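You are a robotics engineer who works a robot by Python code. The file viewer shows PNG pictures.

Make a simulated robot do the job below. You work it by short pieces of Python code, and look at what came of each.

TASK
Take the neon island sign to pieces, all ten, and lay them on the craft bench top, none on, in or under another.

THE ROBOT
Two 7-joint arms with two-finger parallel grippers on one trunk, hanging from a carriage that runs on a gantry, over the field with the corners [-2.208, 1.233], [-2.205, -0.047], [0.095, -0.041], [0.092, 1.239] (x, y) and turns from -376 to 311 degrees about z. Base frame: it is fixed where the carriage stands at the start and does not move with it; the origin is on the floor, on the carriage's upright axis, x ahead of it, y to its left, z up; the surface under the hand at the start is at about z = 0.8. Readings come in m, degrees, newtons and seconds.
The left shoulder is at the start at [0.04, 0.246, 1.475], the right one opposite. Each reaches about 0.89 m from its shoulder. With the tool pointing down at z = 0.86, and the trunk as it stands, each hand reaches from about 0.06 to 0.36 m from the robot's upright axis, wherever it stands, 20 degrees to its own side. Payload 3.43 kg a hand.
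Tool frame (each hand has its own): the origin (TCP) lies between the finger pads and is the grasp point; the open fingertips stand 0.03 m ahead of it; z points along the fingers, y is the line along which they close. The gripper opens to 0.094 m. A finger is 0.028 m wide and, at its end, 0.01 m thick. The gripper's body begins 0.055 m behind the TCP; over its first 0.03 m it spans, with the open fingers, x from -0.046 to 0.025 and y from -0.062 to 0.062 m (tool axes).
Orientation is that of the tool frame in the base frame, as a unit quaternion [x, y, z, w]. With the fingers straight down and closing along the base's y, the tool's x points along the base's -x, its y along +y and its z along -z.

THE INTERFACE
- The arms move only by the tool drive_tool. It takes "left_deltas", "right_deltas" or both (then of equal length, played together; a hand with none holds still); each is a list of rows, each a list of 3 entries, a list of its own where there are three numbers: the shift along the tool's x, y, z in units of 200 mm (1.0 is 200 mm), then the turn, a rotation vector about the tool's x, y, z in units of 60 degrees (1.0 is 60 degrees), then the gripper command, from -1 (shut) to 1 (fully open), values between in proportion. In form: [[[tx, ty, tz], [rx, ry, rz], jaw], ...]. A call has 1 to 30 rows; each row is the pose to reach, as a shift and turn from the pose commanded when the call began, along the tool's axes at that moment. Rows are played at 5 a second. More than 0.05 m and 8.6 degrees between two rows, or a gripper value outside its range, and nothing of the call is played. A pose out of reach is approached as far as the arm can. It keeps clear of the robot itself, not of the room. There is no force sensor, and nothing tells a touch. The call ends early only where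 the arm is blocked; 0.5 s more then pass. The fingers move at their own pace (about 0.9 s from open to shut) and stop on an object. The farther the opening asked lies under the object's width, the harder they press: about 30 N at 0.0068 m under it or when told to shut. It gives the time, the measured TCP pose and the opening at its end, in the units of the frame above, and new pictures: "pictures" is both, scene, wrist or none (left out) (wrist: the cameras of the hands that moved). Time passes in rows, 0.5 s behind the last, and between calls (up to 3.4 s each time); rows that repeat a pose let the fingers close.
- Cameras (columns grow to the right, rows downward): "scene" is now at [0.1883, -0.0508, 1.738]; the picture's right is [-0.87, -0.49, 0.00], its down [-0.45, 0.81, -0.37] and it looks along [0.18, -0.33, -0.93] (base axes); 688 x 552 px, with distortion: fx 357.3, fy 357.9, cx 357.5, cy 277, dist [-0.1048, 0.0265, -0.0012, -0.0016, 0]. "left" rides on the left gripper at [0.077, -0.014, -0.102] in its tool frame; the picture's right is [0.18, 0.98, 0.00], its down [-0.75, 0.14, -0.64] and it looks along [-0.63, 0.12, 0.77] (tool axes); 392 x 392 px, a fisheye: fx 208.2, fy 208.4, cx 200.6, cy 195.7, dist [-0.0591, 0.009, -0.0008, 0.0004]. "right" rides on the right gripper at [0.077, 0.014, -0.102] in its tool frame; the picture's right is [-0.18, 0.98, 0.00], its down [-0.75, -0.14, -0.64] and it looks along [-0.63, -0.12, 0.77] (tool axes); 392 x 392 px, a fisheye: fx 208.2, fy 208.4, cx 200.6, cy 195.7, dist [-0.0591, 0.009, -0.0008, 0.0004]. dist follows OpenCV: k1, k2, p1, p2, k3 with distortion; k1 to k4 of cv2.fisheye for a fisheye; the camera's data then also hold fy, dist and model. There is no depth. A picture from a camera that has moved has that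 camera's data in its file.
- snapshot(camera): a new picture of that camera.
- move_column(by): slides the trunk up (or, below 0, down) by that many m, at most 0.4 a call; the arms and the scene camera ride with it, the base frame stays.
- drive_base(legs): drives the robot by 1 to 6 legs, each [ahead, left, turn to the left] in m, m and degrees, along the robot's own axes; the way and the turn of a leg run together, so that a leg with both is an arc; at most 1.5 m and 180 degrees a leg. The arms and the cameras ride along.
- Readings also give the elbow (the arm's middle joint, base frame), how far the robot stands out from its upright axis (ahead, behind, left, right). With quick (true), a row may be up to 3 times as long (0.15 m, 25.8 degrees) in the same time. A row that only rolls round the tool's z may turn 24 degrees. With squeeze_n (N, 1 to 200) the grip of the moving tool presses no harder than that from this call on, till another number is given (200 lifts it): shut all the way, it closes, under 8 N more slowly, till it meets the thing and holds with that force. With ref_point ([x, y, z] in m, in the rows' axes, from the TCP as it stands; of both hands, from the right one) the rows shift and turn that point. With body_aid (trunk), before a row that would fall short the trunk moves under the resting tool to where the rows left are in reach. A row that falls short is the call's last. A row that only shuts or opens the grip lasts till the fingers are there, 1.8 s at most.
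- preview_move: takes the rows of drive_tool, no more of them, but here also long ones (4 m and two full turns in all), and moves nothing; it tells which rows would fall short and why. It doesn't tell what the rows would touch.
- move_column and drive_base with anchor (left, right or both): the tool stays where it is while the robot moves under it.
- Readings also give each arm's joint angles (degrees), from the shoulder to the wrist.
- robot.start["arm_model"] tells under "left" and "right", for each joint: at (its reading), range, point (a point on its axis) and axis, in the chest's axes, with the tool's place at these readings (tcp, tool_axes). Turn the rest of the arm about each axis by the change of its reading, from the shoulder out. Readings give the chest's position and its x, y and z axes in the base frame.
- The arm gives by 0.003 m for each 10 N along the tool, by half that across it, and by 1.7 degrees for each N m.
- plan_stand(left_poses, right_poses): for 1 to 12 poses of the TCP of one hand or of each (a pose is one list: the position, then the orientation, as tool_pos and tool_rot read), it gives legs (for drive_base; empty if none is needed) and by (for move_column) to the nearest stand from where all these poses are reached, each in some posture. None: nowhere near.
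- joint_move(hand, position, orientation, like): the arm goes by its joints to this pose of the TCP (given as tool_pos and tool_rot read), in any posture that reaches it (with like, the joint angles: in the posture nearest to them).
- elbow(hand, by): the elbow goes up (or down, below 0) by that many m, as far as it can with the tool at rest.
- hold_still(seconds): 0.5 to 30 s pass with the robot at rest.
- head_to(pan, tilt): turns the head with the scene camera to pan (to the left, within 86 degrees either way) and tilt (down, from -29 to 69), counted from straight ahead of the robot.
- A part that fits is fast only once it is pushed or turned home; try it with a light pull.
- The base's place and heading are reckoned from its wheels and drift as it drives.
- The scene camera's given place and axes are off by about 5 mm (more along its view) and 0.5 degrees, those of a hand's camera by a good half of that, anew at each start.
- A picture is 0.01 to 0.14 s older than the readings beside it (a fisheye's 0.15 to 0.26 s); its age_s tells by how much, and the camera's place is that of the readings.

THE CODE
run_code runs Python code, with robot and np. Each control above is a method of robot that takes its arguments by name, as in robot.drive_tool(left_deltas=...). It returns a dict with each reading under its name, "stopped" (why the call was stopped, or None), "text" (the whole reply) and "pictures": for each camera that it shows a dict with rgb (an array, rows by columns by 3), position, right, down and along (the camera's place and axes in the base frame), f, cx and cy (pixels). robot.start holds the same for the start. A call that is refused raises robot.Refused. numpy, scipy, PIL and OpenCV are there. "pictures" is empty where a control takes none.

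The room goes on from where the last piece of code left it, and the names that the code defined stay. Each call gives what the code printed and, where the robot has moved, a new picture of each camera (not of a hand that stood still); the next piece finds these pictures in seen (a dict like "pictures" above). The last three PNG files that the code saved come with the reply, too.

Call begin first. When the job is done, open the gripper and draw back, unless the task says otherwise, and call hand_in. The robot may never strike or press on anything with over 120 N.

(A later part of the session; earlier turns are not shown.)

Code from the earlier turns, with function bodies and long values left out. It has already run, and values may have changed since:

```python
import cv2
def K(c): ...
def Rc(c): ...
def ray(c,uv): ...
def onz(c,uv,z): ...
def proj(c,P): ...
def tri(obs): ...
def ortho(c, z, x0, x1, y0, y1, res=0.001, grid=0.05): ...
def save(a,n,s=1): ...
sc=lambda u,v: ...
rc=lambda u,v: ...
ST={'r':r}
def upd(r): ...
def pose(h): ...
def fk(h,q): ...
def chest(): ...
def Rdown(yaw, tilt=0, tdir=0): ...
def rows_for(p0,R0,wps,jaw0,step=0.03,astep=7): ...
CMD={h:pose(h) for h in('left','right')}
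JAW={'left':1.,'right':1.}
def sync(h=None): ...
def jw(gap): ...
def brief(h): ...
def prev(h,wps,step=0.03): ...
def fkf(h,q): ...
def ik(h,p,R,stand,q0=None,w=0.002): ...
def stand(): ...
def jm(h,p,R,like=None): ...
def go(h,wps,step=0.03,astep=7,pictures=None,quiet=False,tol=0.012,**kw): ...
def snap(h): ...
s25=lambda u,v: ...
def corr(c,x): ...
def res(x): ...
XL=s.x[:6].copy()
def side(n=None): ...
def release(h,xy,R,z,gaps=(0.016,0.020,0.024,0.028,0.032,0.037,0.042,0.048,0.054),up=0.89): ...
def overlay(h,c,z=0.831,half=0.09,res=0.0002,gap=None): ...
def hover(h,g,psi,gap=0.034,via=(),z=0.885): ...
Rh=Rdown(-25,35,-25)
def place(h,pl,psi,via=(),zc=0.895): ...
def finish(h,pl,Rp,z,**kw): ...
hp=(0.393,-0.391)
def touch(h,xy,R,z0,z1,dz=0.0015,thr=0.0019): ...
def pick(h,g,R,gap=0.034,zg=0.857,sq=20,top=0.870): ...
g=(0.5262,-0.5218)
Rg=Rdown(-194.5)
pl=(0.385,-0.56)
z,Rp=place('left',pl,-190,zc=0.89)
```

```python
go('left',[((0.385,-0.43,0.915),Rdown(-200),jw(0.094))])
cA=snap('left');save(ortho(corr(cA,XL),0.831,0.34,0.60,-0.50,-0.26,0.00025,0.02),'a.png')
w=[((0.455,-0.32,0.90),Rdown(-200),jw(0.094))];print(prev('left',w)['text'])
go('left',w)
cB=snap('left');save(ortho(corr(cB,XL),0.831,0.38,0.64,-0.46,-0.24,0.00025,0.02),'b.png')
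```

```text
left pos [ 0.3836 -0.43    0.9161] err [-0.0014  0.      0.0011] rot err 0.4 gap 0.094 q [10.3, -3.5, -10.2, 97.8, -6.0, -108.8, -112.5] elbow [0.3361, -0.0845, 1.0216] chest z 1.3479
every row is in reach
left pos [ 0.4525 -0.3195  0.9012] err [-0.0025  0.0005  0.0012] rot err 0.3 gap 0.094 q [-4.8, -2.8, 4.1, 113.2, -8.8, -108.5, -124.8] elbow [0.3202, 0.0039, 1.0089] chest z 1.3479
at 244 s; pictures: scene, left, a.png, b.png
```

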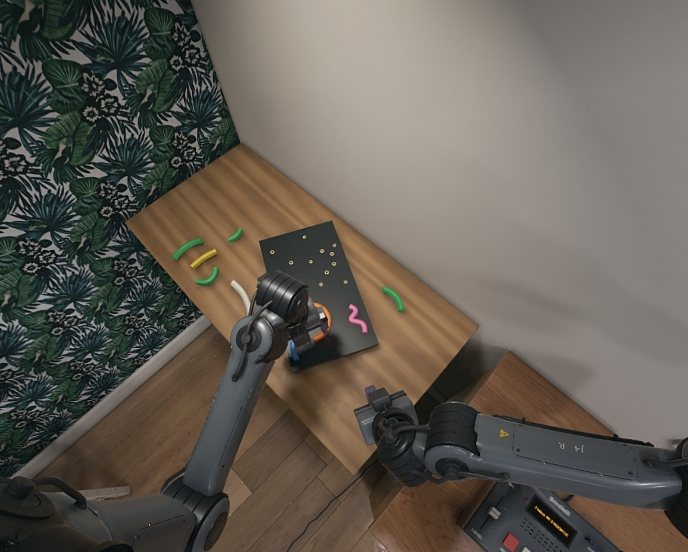

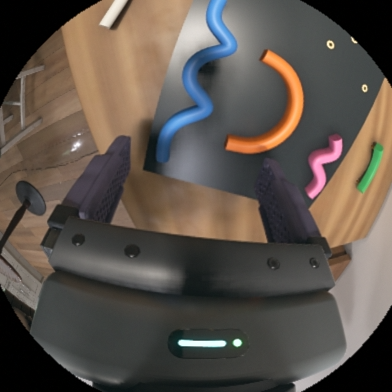

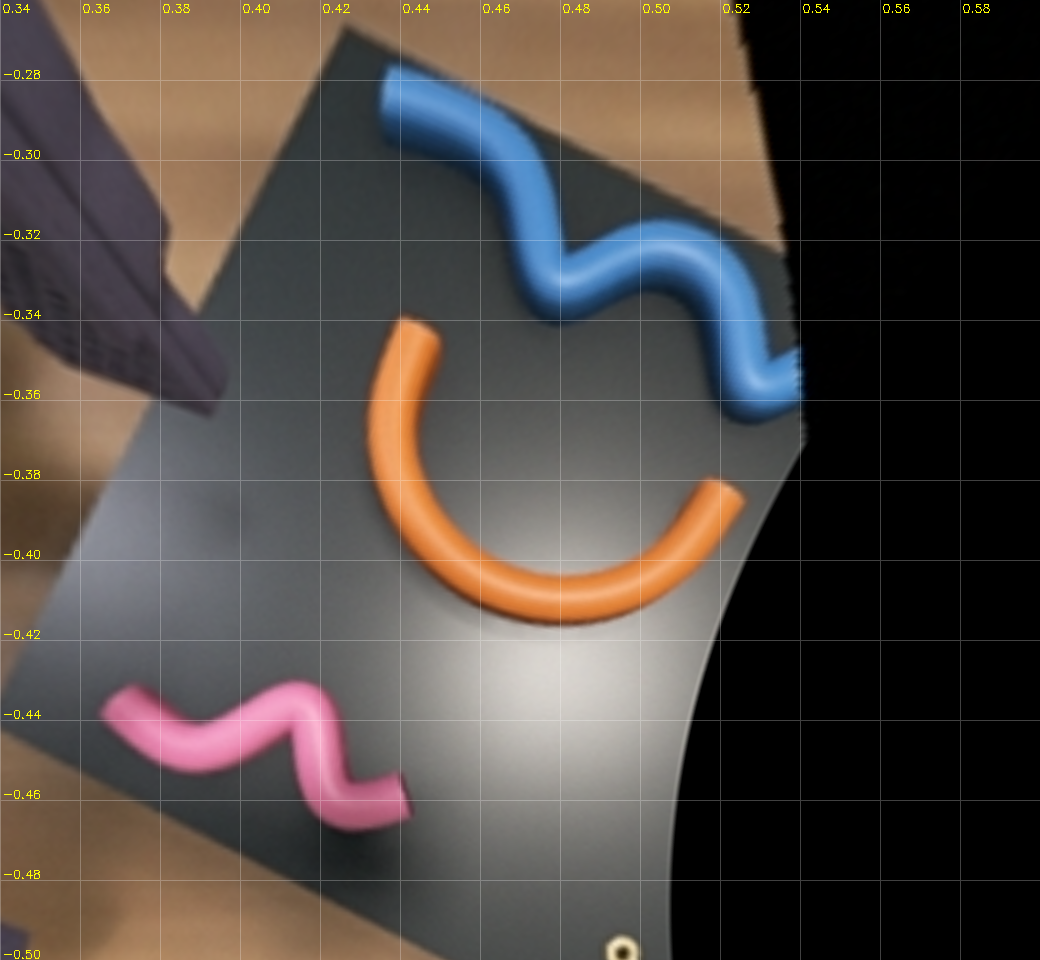

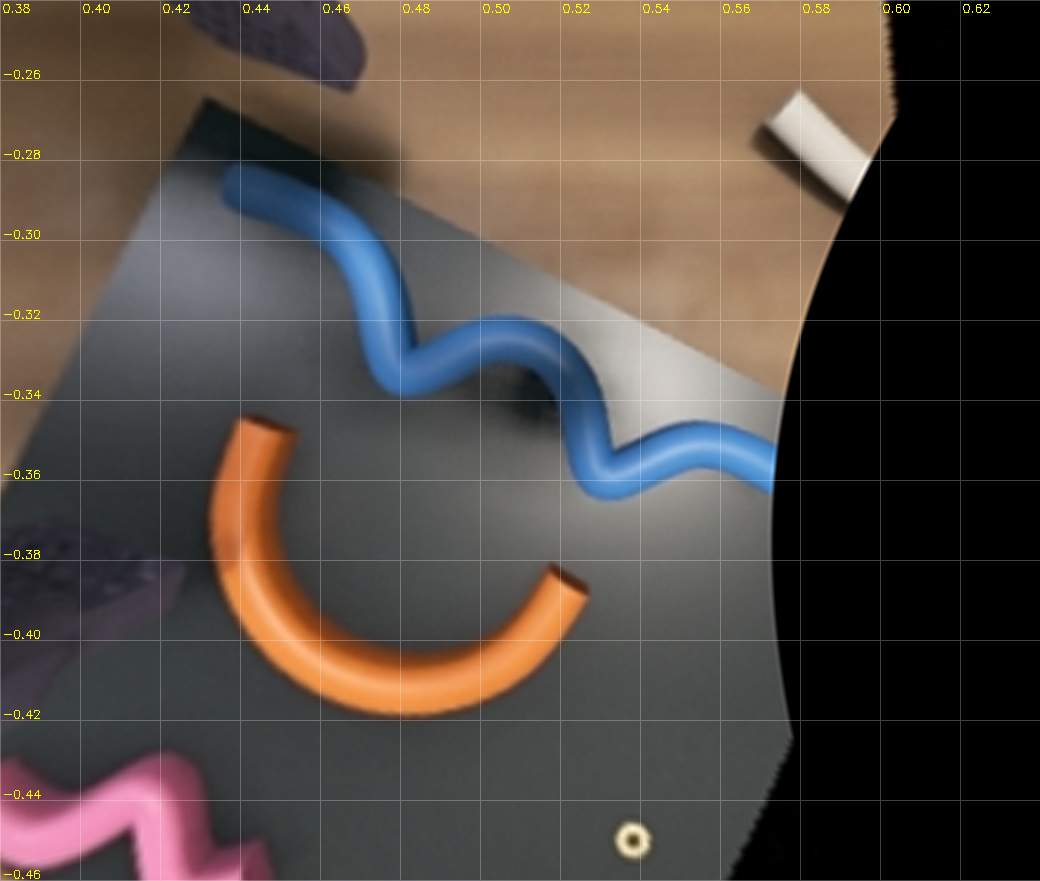

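```python
def maskpts(c,X,col,box,z=0.831,res=0.0005):
    x0,x1,y0,y1=box;o=ortho(corr(c,X),z,x0,x1,y0,y1,res,0).astype(float)
    R_,G_,B_=o[...,0],o[...,1],o[...,2]
    m={'pink':(R_-G_>30)&(B_>G_+8),'blue':(B_-R_>28),'orange':(R_-G_>45)&(G_>B_+15)&(R_-B_>90)}[col]
    n,lab,st,_=cv2.connectedComponentsWithStats(m.astype(np.uint8));m=lab==1+np.argmax(st[1:,4])
    v,u=np.nonzero(m);return np.c_[x0+u*res,y1-v*res]
def grip_eval(P,c,psi,hw=0.0135):
    t=np.array([np.cos(np.radians(psi)),np.sin(np.radians(psi))]);n=np.array([-t[1],t[0]])
    a=(P-c)@t;b=(P-c)@n;s=(abs(a)<hw)&(abs(b)<0.03);a,b=a[s],b[s]
    top=a[b>b.max()-0.0006];bot=a[b<b.min()+0.0006]
    return b.max()-b.min(),c+n*(b.max()+b.min())/2,(top.min(),top.max()),(bot.min(),bot.max())
PK=maskpts(cA,XL,'pink',(0.35,0.46,-0.48,-0.42));print('pink com',PK.mean(0))
for psi in(-10,-15,-20,-25,-30):
    for cx in(0.404,0.408,0.412):
        print(psi,cx,*[np.round(x,4) for x in grip_eval(PK,np.array([cx,-0.447]),psi)])
BL=maskpts(cB,XL,'blue',(0.42,0.59,-0.38,-0.27));print('blue com',BL.mean(0))
for psi in(-24,-28,-32):
    for cx in(0.509,0.511,0.513):
        print(psi,cx,*[np.round(x,4) for x in grip_eval(BL,np.array([cx,-0.331]),psi)])
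for hd,zz in((-71,1.28),(-62,1.30),(-58,1.33)):
    print(hd,zz)
    for n,t,psi in(('pink',(0.408,-0.447),-20),('orange',(0.462,-0.404),-28),('blue',(0.511,-0.33),-28),('p1',(0.26,-0.54),-20),('p2',(0.25,-0.41),-20),('p3',(0.29,-0.27),0)):
        for z_ in(0.85,0.89):
            q,e,pts=ik('right',(*t,z_),Rdown(psi),(0.087,-0.03,hd,zz),q0=[70,0,-105,70,-70,-20,120]);print(' R',n,z_,np.round(q),'%.4f'%e,pts[3])
```

```text
pink com [ 0.406  -0.4467]
-10 0.404 0.0287 [ 0.4048 -0.4425] [0.0064 0.0125] [0.0133 0.0134]
-10 0.408 0.0322 [ 0.4084 -0.4449] [0.0025 0.0085] [0.0125 0.0131]
-10 0.412 0.0345 [ 0.412  -0.4467] [-0.0015  0.0046] [0.0126 0.0131]
-15 0.404 0.0295 [ 0.4053 -0.4422] [0.0057 0.0114] [-0.0134 -0.0115]
-15 0.408 0.0307 [ 0.4089 -0.4438] [0.0019 0.0076] [0.0124 0.0131]
-15 0.412 0.0328 [ 0.4123 -0.4458] [-0.002   0.0037] [0.0123 0.0134]
-20 0.404 0.0316 [ 0.4055 -0.4427] [0.0045 0.0108] [-0.0135 -0.012 ]
-20 0.408 0.0302 [ 0.4093 -0.4434] [0.0008 0.0071] [-0.0135 -0.012 ]
-20 0.412 0.031 [ 0.4127 -0.445 ] [-0.003   0.0033] [0.0116 0.0133]
-25 0.404 0.0339 [ 0.4057 -0.4433] [0.0037 0.0097] [-0.0133 -0.0124]
-25 0.408 0.0322 [ 0.4094 -0.444 ] [0.0001 0.0061] [-0.0133 -0.0124]
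-25 0.412 0.0298 [ 0.4132 -0.4445] [-0.0036  0.0025] [-0.0133  0.0133]
-30 0.404 0.0363 [ 0.4057 -0.444 ] [0.0034 0.0086] [-0.0135 -0.0126]
-30 0.408 0.0343 [ 0.4092 -0.4449] [-0.      0.0051] [-0.0135 -0.0126]
-30 0.412 0.0323 [ 0.4127 -0.4457] [-0.0035  0.0017] [-0.0135 -0.013 ]
blue com [ 0.5025 -0.328 ]
-24 0.509 0.024 [ 0.509 -0.331] [-0.0035  0.0063] [-0.0135 -0.0133]
-24 0.511 0.0216 [ 0.5112 -0.3306] [-0.0053  0.0045] [-0.0134 -0.013 ]
-24 0.513 0.022 [ 0.5128 -0.3315] [-0.0072  0.0027] [0.0132 0.0134]
-28 0.509 0.0259 [ 0.5086 -0.3317] [-0.0023  0.008 ] [-0.0133 -0.0131]
-28 0.511 0.0234 [ 0.5108 -0.3314] [-0.0041  0.0062] [-0.0133 -0.0129]
-28 0.513 0.0207 [ 0.513 -0.331] [-0.0058  0.0045] [-0.0134 -0.0132]
-32 0.509 0.0282 [ 0.5081 -0.3325] [-0.0009  0.0078] [-0.0134 -0.0131]
-32 0.511 0.0261 [ 0.5101 -0.3324] [-0.0026  0.0061] [-0.0135 -0.0132]
-32 0.513 0.0232 [ 0.5123 -0.3321] [-0.0043  0.0045] [-0.0134 -0.0131]
-71 1.28
 R pink 0.85 [ 53. -23. -42.  33. -69. -67.  61.] 0.0161 [ 0.0939 -0.3402  1.1145]
 R pink 0.89 [ 75. -23. -91.  35. -78. -12.  96.] 0.0152 [ 0.1139 -0.3694  1.2034]
 R orange 0.85 [ 54. -23. -60.  39. -66. -51.  81.] 0.0458 [ 0.0983 -0.3362  1.1159]
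 R orange 0.89 [ 70. -23. -83.  42. -73. -23. 105.] 0.0440 [ 0.1114 -0.3628  1.1802]
 R blue 0.85 [ 51. -23. -71.  49. -60. -46.  90.] 0.0760 [ 0.0964 -0.3236  1.1001]
 R blue 0.89 [ 64. -23. -82.  52. -66. -29. 108.] 0.0751 [ 0.1077 -0.3522  1.1526]
 R p1 0.85 [  83.   -1. -113.   58.  -67.    5.  101.] 0.0000 [ 0.0103 -0.4518  1.2257]
 R p1 0.89 [  89.   -0. -116.   65.  -66.   10.  106.] 0.0000 [ 0.0055 -0.4583  1.2629]
 R p2 0.85 [  85.    1. -114.   87.  -66.   -4.  125.] 0.0000 [-0.0042 -0.4597  1.2354]
 R p2 0.89 [  91.    2. -115.   92.  -65.    1.  129.] 0.0000 [-0.004  -0.4628  1.2757]
 R p3 0.85 [  82.  -13. -113.   92.  -69.   -9.  124.] 0.0001 [ 0.0694 -0.4155  1.2225]
 R p3 0.89 [  90.  -13. -113.   97.  -68.   -3.  129.] 0.0001 [ 0.0731 -0.4185  1.2668]
-62 1.3
 R pink 0.85 [  76.  -18. -110.   37.  -70.    4.  106.] 0.0001 [ 0.1456 -0.3858  1.2128]
 R pink 0.89 [  83.  -15. -113.   47.  -70.    9.  113.] 0.0001 [ 0.1392 -0.405   1.2488]
 R orange 0.85 [ 46. -23. -33.  36. -54. -78.  59.] 0.0098 [ 0.1308 -0.3211  1.1069]
 R orange 0.89 [ 59. -23. -47.  29. -76. -60.  86.] 0.0122 [ 0.1509 -0.3478  1.1622]
 R blue 0.85 [ 47. -23. -53.  42. -59. -62.  80.] 0.0436 [ 0.1345 -0.3128  1.1057]
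 R blue 0.89 [ 65. -23. -78.  41. -72. -31. 110.] 0.0426 [ 0.1586 -0.3472  1.1773]
 R p1 0.85 [  81.   12. -112.   69.  -65.   -0.  107.] 0.0000 [ 0.0054 -0.4941  1.2371]
 R p1 0.89 [  88.   13. -114.   75.  -65.    4.  111.] 0.0000 [ 0.002  -0.5005  1.2739]
 R p2 0.85 [  82.   12. -113.   93.  -65.   -9.  129.] 0.0000 [ 0.007  -0.4939  1.2391]
 R p2 0.89 [  89.   12. -115.   98.  -65.   -5.  133.] 0.0000 [ 0.0087 -0.4984  1.2797]
 R p3 0.85 [  80.   -5. -115.   96.  -68.  -13.  129.] 0.0000 [ 0.0934 -0.4428  1.2287]
 R p3 0.89 [  88.   -6. -115.  102.  -67.   -7.  134.] 0.0000 [ 0.0992 -0.4466  1.2728]
-58 1.33
 R pink 0.85 [  71.  -12. -104.   38.  -70.   -4.  104.] 0.0001 [ 0.1458 -0.4004  1.2179]
 R pink 0.89 [  79.   -9. -110.   50.  -69.    3.  113.] 0.0001 [ 0.1413 -0.422   1.2564]
 R orange 0.85 [ 43. -21. -31.  36. -44. -79.  49.] 0.0001 [ 0.1376 -0.3199  1.1221]
 R orange 0.89 [ 42. -22. -25.  42. -53. -88.  55.] 0.0000 [ 0.1384 -0.3161  1.1208]
 R blue 0.85 [ 40. -23. -43.  41. -44. -72.  60.] 0.0286 [ 0.1413 -0.2947  1.1128]
 R blue 0.89 [ 51. -23. -50.  37. -67. -61.  87.] 0.0288 [ 0.1615 -0.3222  1.1547]
 R p1 0.85 [  76.   18. -108.   70.  -64.   -5.  105.] 0.0000 [ 0.0065 -0.505   1.242 ]
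 R p1 0.89 [  83.   19. -112.   76.  -65.   -1.  111.] 0.0000 [ 0.0035 -0.5142  1.2788]
 R p2 0.85 [  76.   17. -111.   92.  -65.  -14.  127.] 0.0000 [ 0.01   -0.503   1.2389]
 R p2 0.89 [  84.   17. -114.   98.  -65.  -10.  133.] 0.0000 [ 0.0138 -0.5108  1.2797]
 R p3 0.85 [  75.   -1. -114.   95.  -67.  -17.  128.] 0.0000 [ 0.099  -0.4502  1.2279]
 R p3 0.89 [  82.   -2. -115.  101.  -67.  -12.  134.] 0.0000 [ 0.1085 -0.4565  1.2723]
at 244 s; pictures: none, as the robot has not moved
```

```python
go('left',[((0.56,-0.36,0.89),Rdown(-208),jw(0.044))])
Rh=Rdown(-28,48,-28);hp=(0.402,-0.332)
w=[((*hp,0.895),Rh,-1,0.02),((*hp,0.868),Rh,-1,0.008)]
t=prev('right',w+[((*hp,0.848),Rh,-1)])['text'];print(t);assert t.startswith('every')
go('right',w)
c=snap('right');save(overlay('right',c,z=0.826),'c.png',0.7);print(c['position'])
```

```text
left pos [ 0.5565 -0.362   0.8899] err [-0.0035 -0.002  -0.0001] rot err 0.1 gap 0.0588 q [8.8, -0.8, 16.3, 96.9, -13.0, -105.4, -140.4] elbow [0.364, -0.0634, 1.0169] chest z 1.3479
every row is in reach
right pos [ 0.4026 -0.3333  0.8684] err [ 0.0006 -0.0013  0.0004] rot err 0.2 gap 0.0 q [63.5, -2.6, -120.6, 86.3, -6.0, -50.0, 101.8] elbow [0.0042, -0.4133, 1.1839] chest z 1.3497
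[ 0.2967 -0.2591  0.8774]
at 249 s; pictures: scene, right, left, c.png
```

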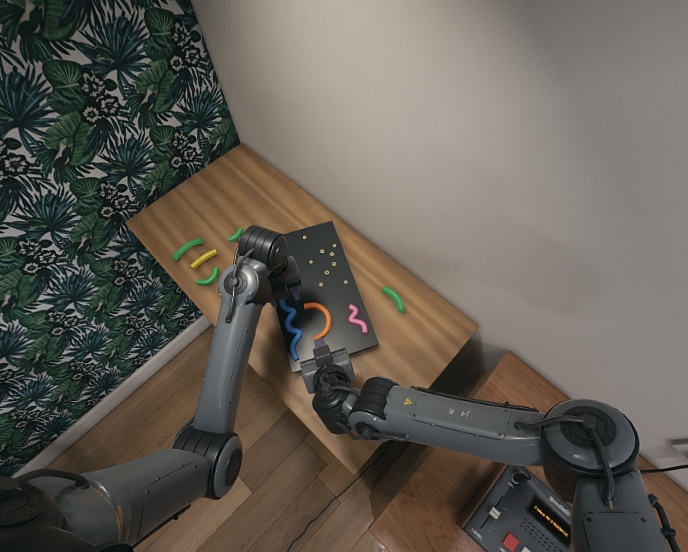

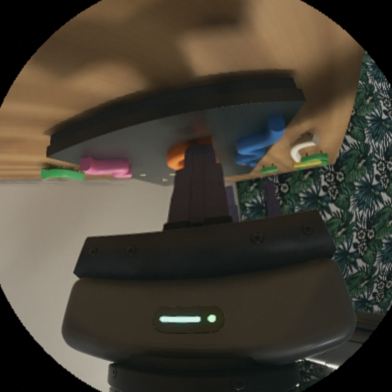

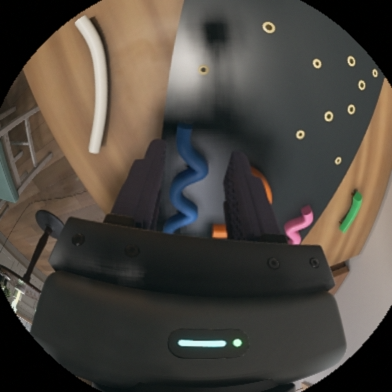

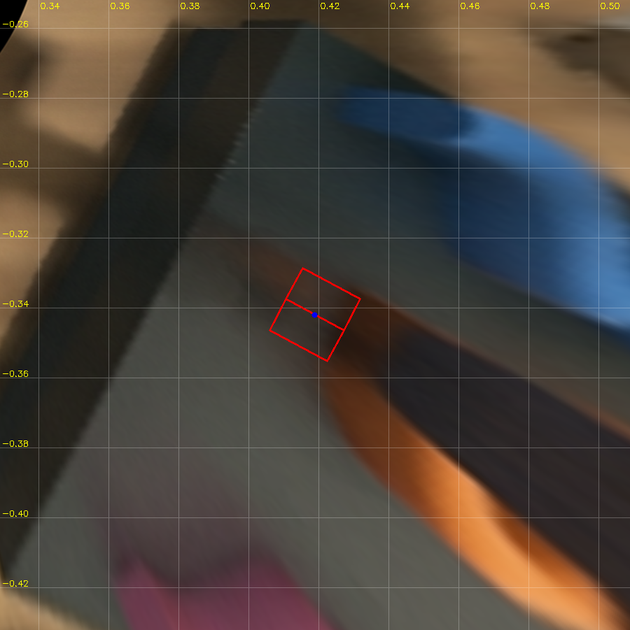

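```python
CMD['left']=(CMD['left'][0]+np.array([-0.002,-0.001,0]),CMD['left'][1])
hp=(0.399,-0.3295)
go('right',[((*hp,0.861),Rh,-1,0.004)])
zh=touch('right',hp,Rh,0.859,0.846);print(zh)
c=hover('left',(0.5125,-0.3305),-208,gap=0.044,z=0.88)
brief('right')
```

```text
right pos [ 0.3996 -0.329   0.8617] err [0.0006 0.0005 0.0007] rot err 0.2 gap 0.0 q [63.7, -3.2, -122.4, 86.0, -4.9, -50.1, 102.7] elbow [0.0038, -0.411, 1.1808] chest z 1.3492
0.8590 meas 0.8599 e 0.0009 gap 0.0000
0.8575 meas 0.8580 e 0.0005 gap 0.0000
0.8560 meas 0.8555 e -0.0005 gap 0.0000
0.8545 meas 0.8546 e 0.0001 gap 0.0000
0.8530 meas 0.8545 e 0.0015 gap 0.0000
0.8515 meas 0.8538 e 0.0023 gap 0.0000
0.8538
every row is in reach
left pos [ 0.5133 -0.3298  0.881 ] err [0.0008 0.0007 0.001 ] rot err 0.3 gap 0.0437 q [0.3, -2.5, 12.4, 105.0, -10.5, -104.9, -139.2] elbow [0.3318, -0.0194, 1.0056] chest z 1.3478
right pos [ 0.4    -0.3293  0.8538] err [0.001  0.0002 0.0023] rot err 0.3 gap 0.0 q [63.0, -3.6, -123.5, 84.6, -3.1, -49.5, 102.0] elbow [0.005, -0.4093, 1.1826] chest z 1.3478
at 255 s; pictures: scene, right, left, b.png
```

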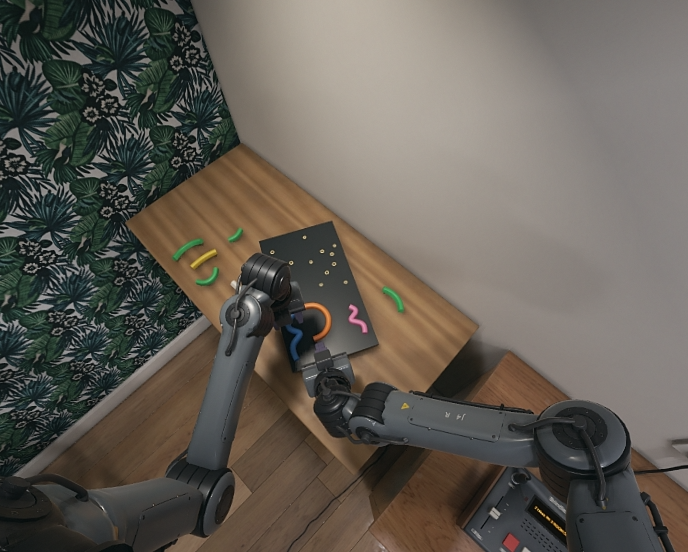

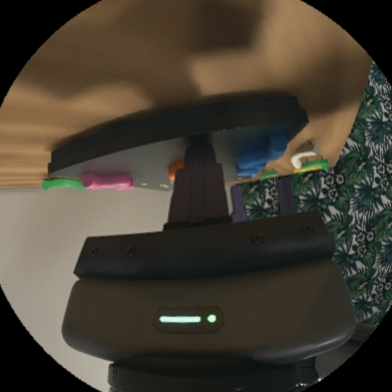

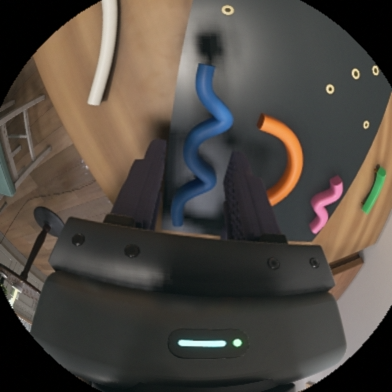

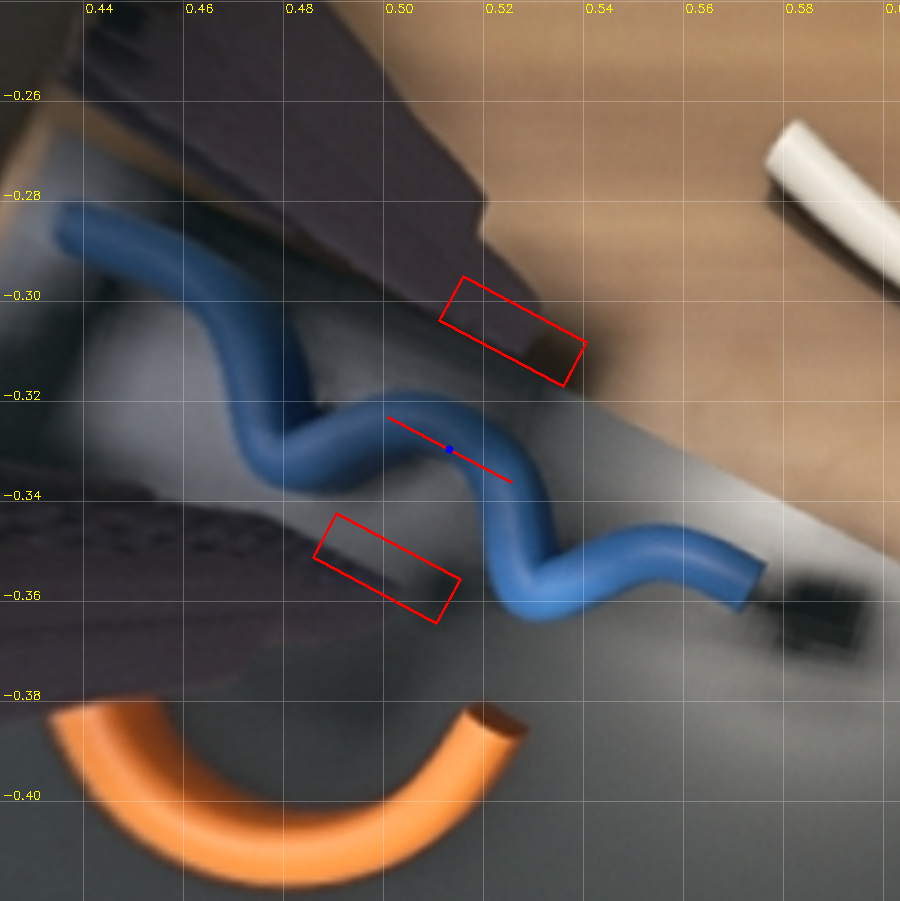

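```python
g=(0.5130,-0.3302);Rg=Rdown(-208)
zm=pick('left',g,Rg,gap=0.046,sq=22);brief('right')
c=robot.snapshot(camera='right')['pictures']['right'];save(np.clip((c['rgb'][80:220,140:340][::-1,::-1]/255)**0.6*255,0,255).astype(np.uint8),'c.png',5)
```

```text
offset [0.0013 0.     0.0014] [ 0.0002 -0.0003  0.0005]
left pos [ 0.5147 -0.331   0.8555] err [ 0.0017 -0.0008 -0.0015] rot err 0.2 gap 0.0458 q [-0.2, -1.9, 12.1, 101.3, -10.8, -100.9, -138.6] elbow [0.3366, -0.0163, 1.0061] chest z 1.3478
left pos [ 0.5118 -0.3305  0.8551] err [-0.0012 -0.0003 -0.0019] rot err 0.7 gap 0.0193 q [-0.2, -2.0, 12.3, 101.5, -11.1, -101.0, -138.9] elbow [0.3366, -0.0163, 1.0061] chest z 1.3478
  z cmd 0.8610 err [ 0.0006  0.0001 -0.0009] 0.0193
  z cmd 0.8650 err [ 0.0003 -0.0002 -0.0002] 0.0192
  z cmd 0.8700 err [ 0.0006 -0.0004  0.0003] 0.0192
right pos [ 0.3999 -0.3294  0.8538] err [0.0009 0.0001 0.0023] rot err 0.3 gap 0.0 q [63.0, -3.6, -123.4, 84.6, -3.1, -49.5, 102.0] elbow [0.005, -0.4093, 1.1826] chest z 1.3478
at 264 s; pictures: scene, left, a.png, c.png
```

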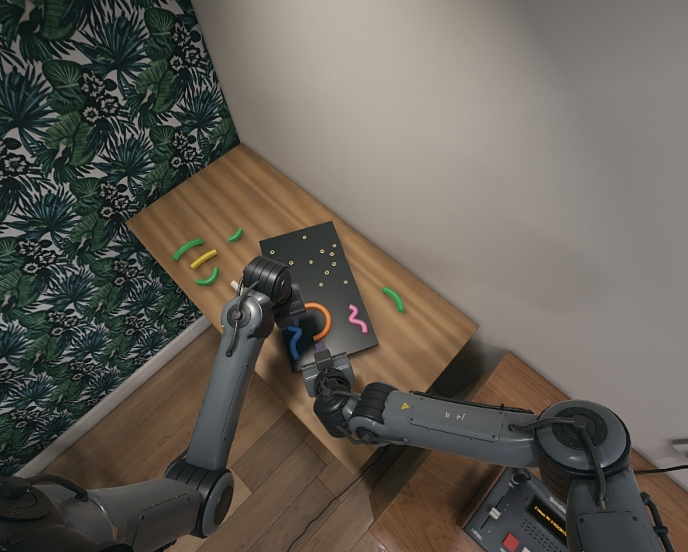

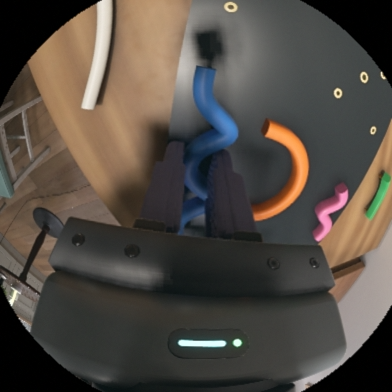

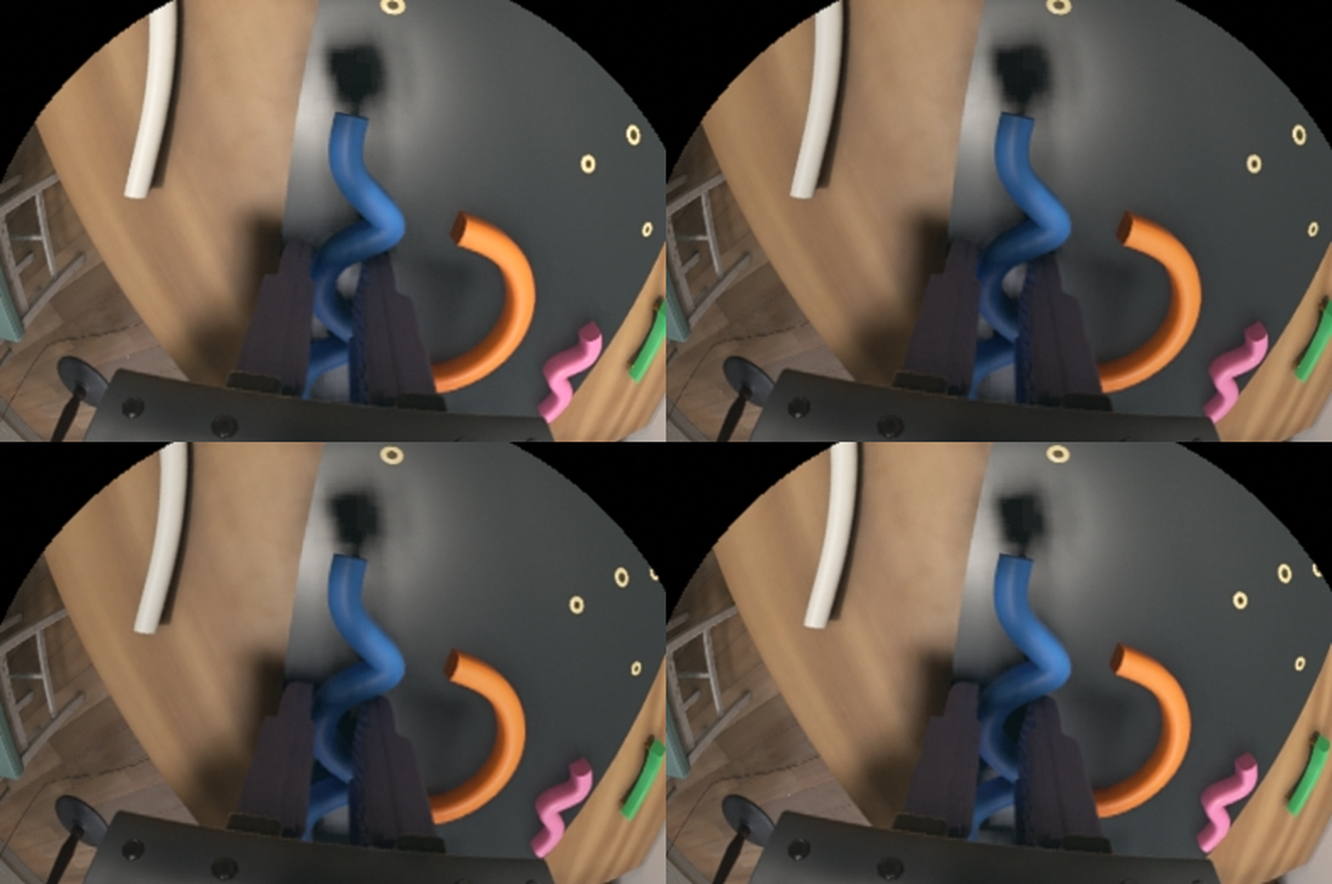

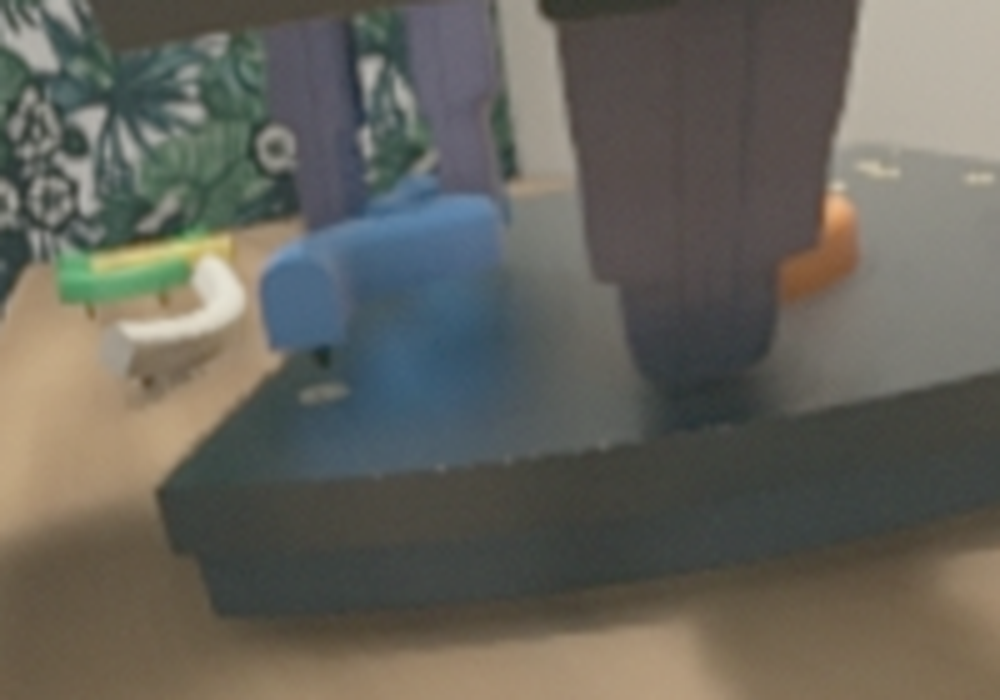

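```python
go('left',[((*g,0.88),Rg,-1,0.004)],quiet=True)
PARK=((0.07,-0.41,0.99),Rdown(-35,20,-35),-1)
def park():
    w=[((*hp,0.865),Rh,-1,0.005),((*hp,0.90),Rh,-1,0.012),((0.27,-0.33,0.93),Rdown(-28,40,-28),-1),PARK]
    t=prev('right',w)['text'];print(t);assert t.startswith('every')
    go('right',w)
park();print(ST['r']['stands out'])
pl=(0.26,-0.512)
z,Rp=place('left',pl,-115,via=[((0.40,-0.42,0.895),Rdown(-160),-1)],zc=0.892)
c=snap('left');save(c['rgb'],'c.png',2)
```

```text
every row is in reach
right pos [ 0.069  -0.4072  0.9885] err [-0.001   0.0028 -0.0015] rot err 0.3 gap 0.0 q [79.6, 48.1, -102.1, 134.4, -64.9, -33.4, 132.5] elbow [-0.2707, -0.4519, 1.2942] chest z 1.3449
[0.492, 0.094, 0.394, 0.55]
every row is in reach
left pos [ 0.2602 -0.5115  0.8848] err [ 0.0002  0.0005 -0.0022] rot err 0.3 gap 0.0192 q [24.6, -10.6, -33.0, 71.0, 33.0, -99.1, -42.6] elbow [0.3114, -0.1651, 1.0595] chest z 1.3482
0.8460 meas 0.8438 e -0.0022 gap 0.0191
0.8445 meas 0.8422 e -0.0023 gap 0.0191
0.8430 meas 0.8417 e -0.0013 gap 0.0191
0.8415 meas 0.8414 e -0.0001 gap 0.0191
0.8400 meas 0.8410 e 0.0010 gap 0.0191
contact 0.841
at 278 s; pictures: scene, right, left, c.png
```

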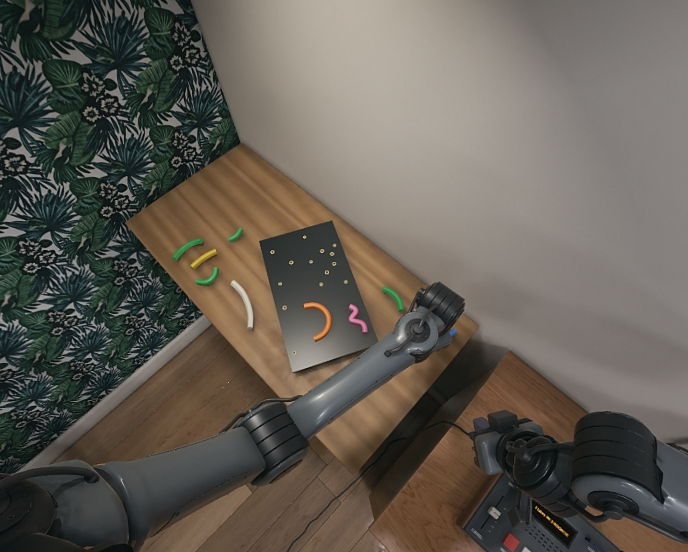

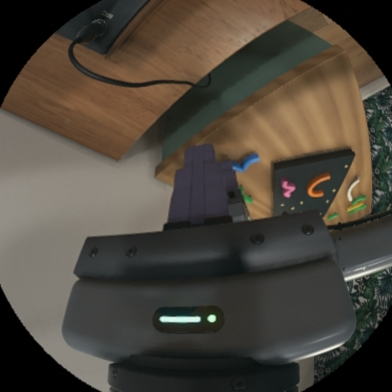

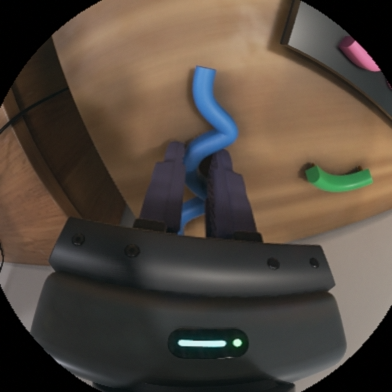

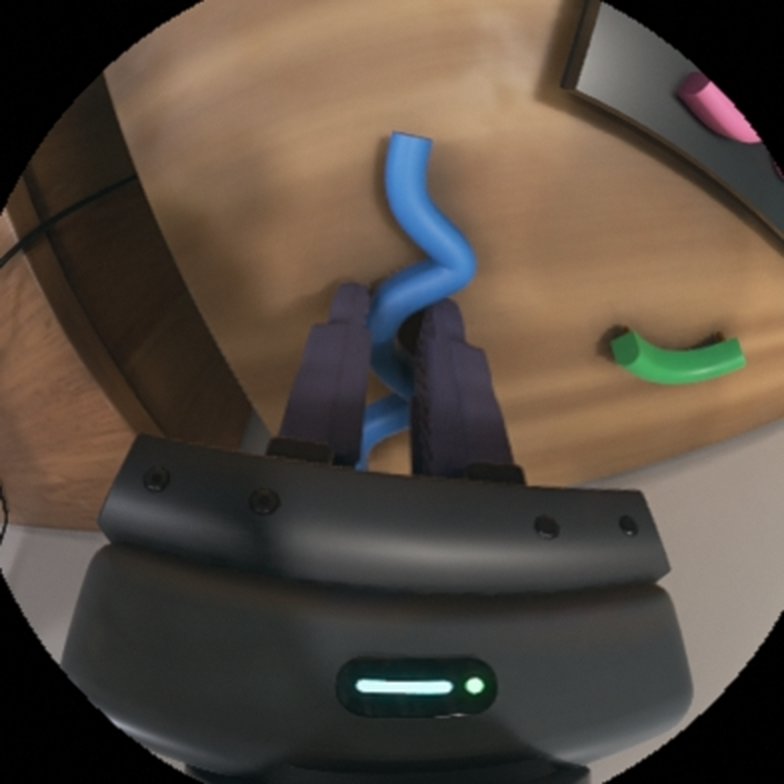

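```python
finish('left',pl,Rp,z,gaps=(0.023,0.027,0.031,0.035,0.040,0.045,0.050,0.056))
go('left',[((0.38,-0.46,0.895),Rdown(-160),jw(0.036)),((0.50,-0.43,0.895),Rdown(-207.5),jw(0.036))])
def unpark():
    w=[((0.27,-0.33,0.93),Rdown(-28,40,-28),-1),((*hp,0.895),Rh,-1,0.025),((*hp,0.868),Rh,-1,0.008),((*hp,0.861),Rh,-1,0.004)]
    t=prev('right',w)['text'];print(t);assert t.startswith('every')
    go('right',w)
    print(touch('right',hp,Rh,0.859,0.846))
unpark()
c=hover('left',(0.4617,-0.404),-207.5,gap=0.036,z=0.88)
```

```text
left pos [ 0.2611 -0.512   0.8374] err [ 0.0011  0.     -0.0033] rot err 0.3 gap 0.0563 q [22.2, -11.5, -26.5, 66.1, 12.4, -91.2, -27.5] elbow [0.3045, -0.157, 1.0527] chest z 1.348
left pos [ 0.2608 -0.5116  0.8872] err [ 0.0008  0.0004 -0.0028] rot err 0.3 gap 0.0563 q [22.5, -10.4, -28.2, 74.2, 12.8, -99.2, -26.7] elbow [0.3095, -0.1524, 1.0505] chest z 1.348
left pos [ 0.4991 -0.4309  0.8955] err [-0.0009 -0.0009  0.0005] rot err 0.3 gap 0.0365 q [17.1, -4.9, 13.7, 87.1, -35.4, -105.5, -113.9] elbow [0.3551, -0.1164, 1.0307] chest z 1.348
every row is in reach
right pos [ 0.3986 -0.3292  0.8599] err [-0.0004  0.0003 -0.0011] rot err 0.5 gap 0.0 q [63.2, -3.1, -122.2, 86.0, -4.4, -50.8, 101.9] elbow [0.007, -0.4116, 1.1804] chest z 1.3469
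0.8590 meas 0.8592 e 0.0002 gap 0.0000
0.8575 meas 0.8578 e 0.0003 gap 0.0000
0.8560 meas 0.8577 e 0.0017 gap 0.0000
0.8545 meas 0.8539 e -0.0006 gap 0.0000
0.8530 meas 0.8547 e 0.0017 gap 0.0000
0.8515 meas 0.8553 e 0.0038 gap 0.0000
0.8553
every row is in reach
left pos [ 0.4634 -0.4039  0.8801] err [0.0017 0.0001 0.0001] rot err 0.3 gap 0.0365 q [10.3, -6.6, 10.9, 93.2, -36.2, -105.0, -110.8] elbow [0.3325, -0.0828, 1.0223] chest z 1.3469
at 297 s; pictures: scene, right, left, a.png, b.png
```

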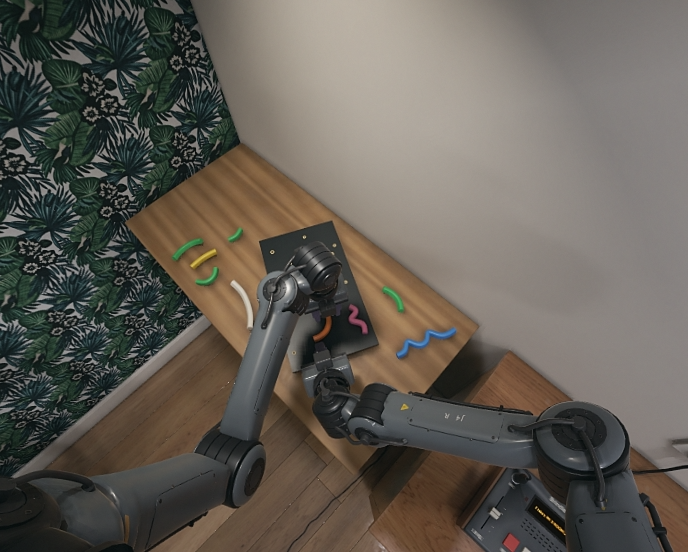

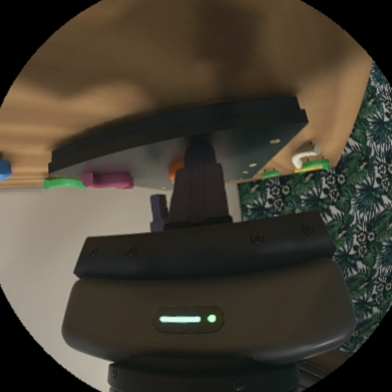

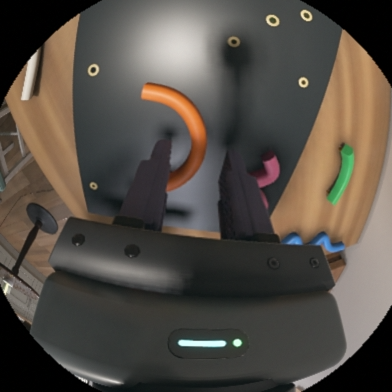

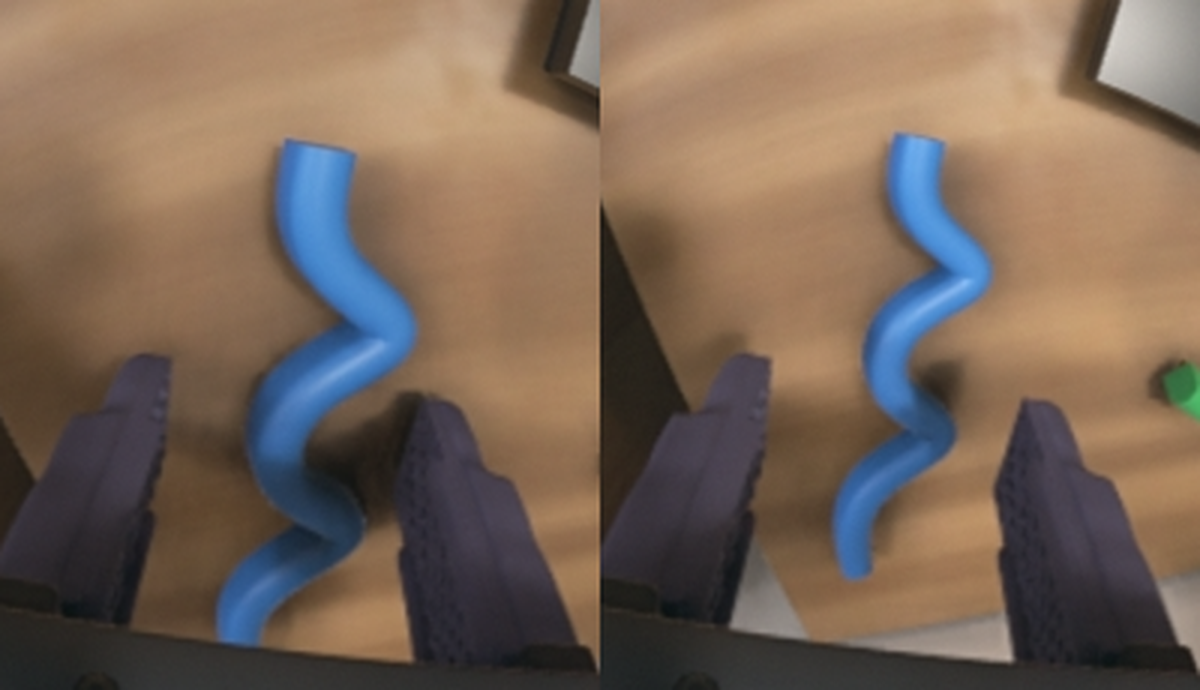

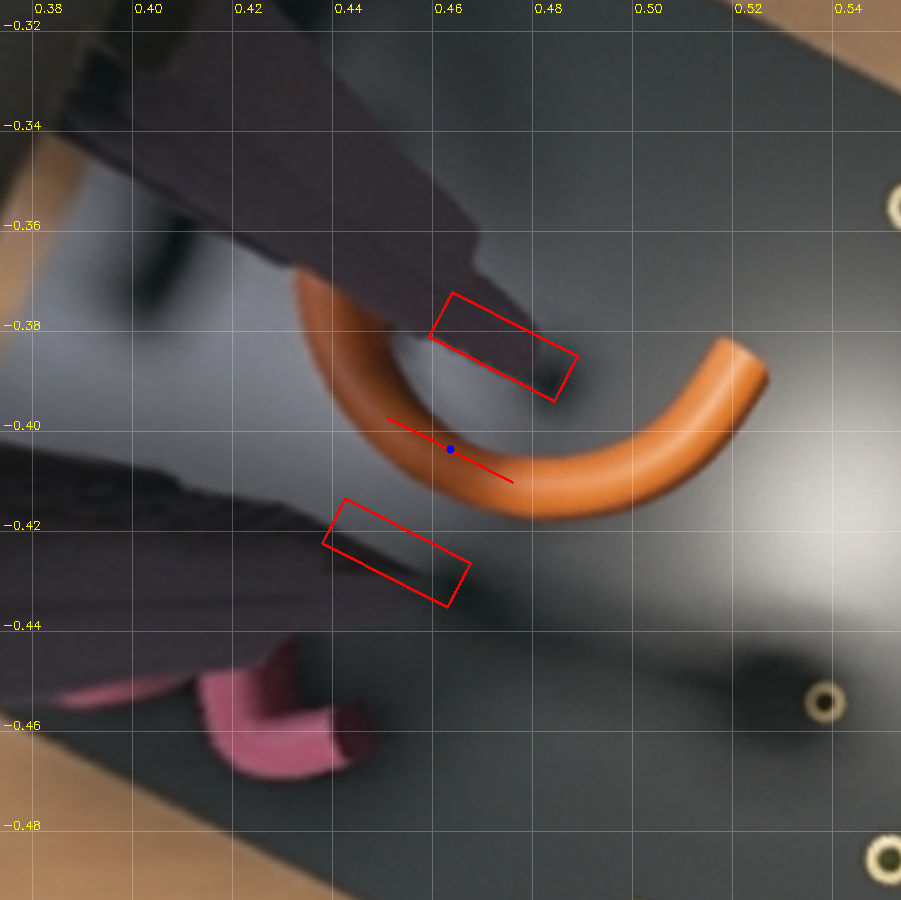

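```python
g=(0.4628,-0.4045);Rg=Rdown(-207.5)
zm=pick('left',g,Rg,gap=0.036,sq=25,zg=0.8572);brief('right')
c=robot.snapshot(camera='right')['pictures']['right'];save(np.clip((c['rgb'][80:220,100:300][::-1,::-1]/255)**0.6*255,0,255).astype(np.uint8),'c.png',5)
```

```text
offset [ 0.0001 -0.0006  0.0012] [ 0.001  -0.0003  0.0007]
left pos [ 0.4623 -0.4041  0.8564] err [-0.0005  0.0004 -0.0008] rot err 0.5 gap 0.0365 q [9.7, -4.7, 9.2, 90.0, -36.1, -101.1, -109.2] elbow [0.3397, -0.0767, 1.0161] chest z 1.3469
left pos [ 0.4625 -0.4043  0.8558] err [-0.0003  0.0002 -0.0014] rot err 0.5 gap 0.0138 q [9.7, -4.5, 9.1, 90.0, -36.0, -100.8, -108.8] elbow [0.3428, -0.0734, 1.0184] chest z 1.3469
  z cmd 0.8612 err [-0.0008 -0.0001 -0.0021] 0.0138
  z cmd 0.8652 err [-0.0003  0.     -0.0028] 0.0138
  z cmd 0.8700 err [ 0.0014  0.0019 -0.0021] 0.0138
right pos [ 0.4006 -0.3289  0.8552] err [0.0016 0.0006 0.0037] rot err 0.6 gap 0.0 q [62.6, -3.6, -123.1, 84.7, -2.9, -50.3, 101.3] elbow [0.0054, -0.4085, 1.1741] chest z 1.3469
at 305 s; pictures: scene, left, a.png, c.png
```

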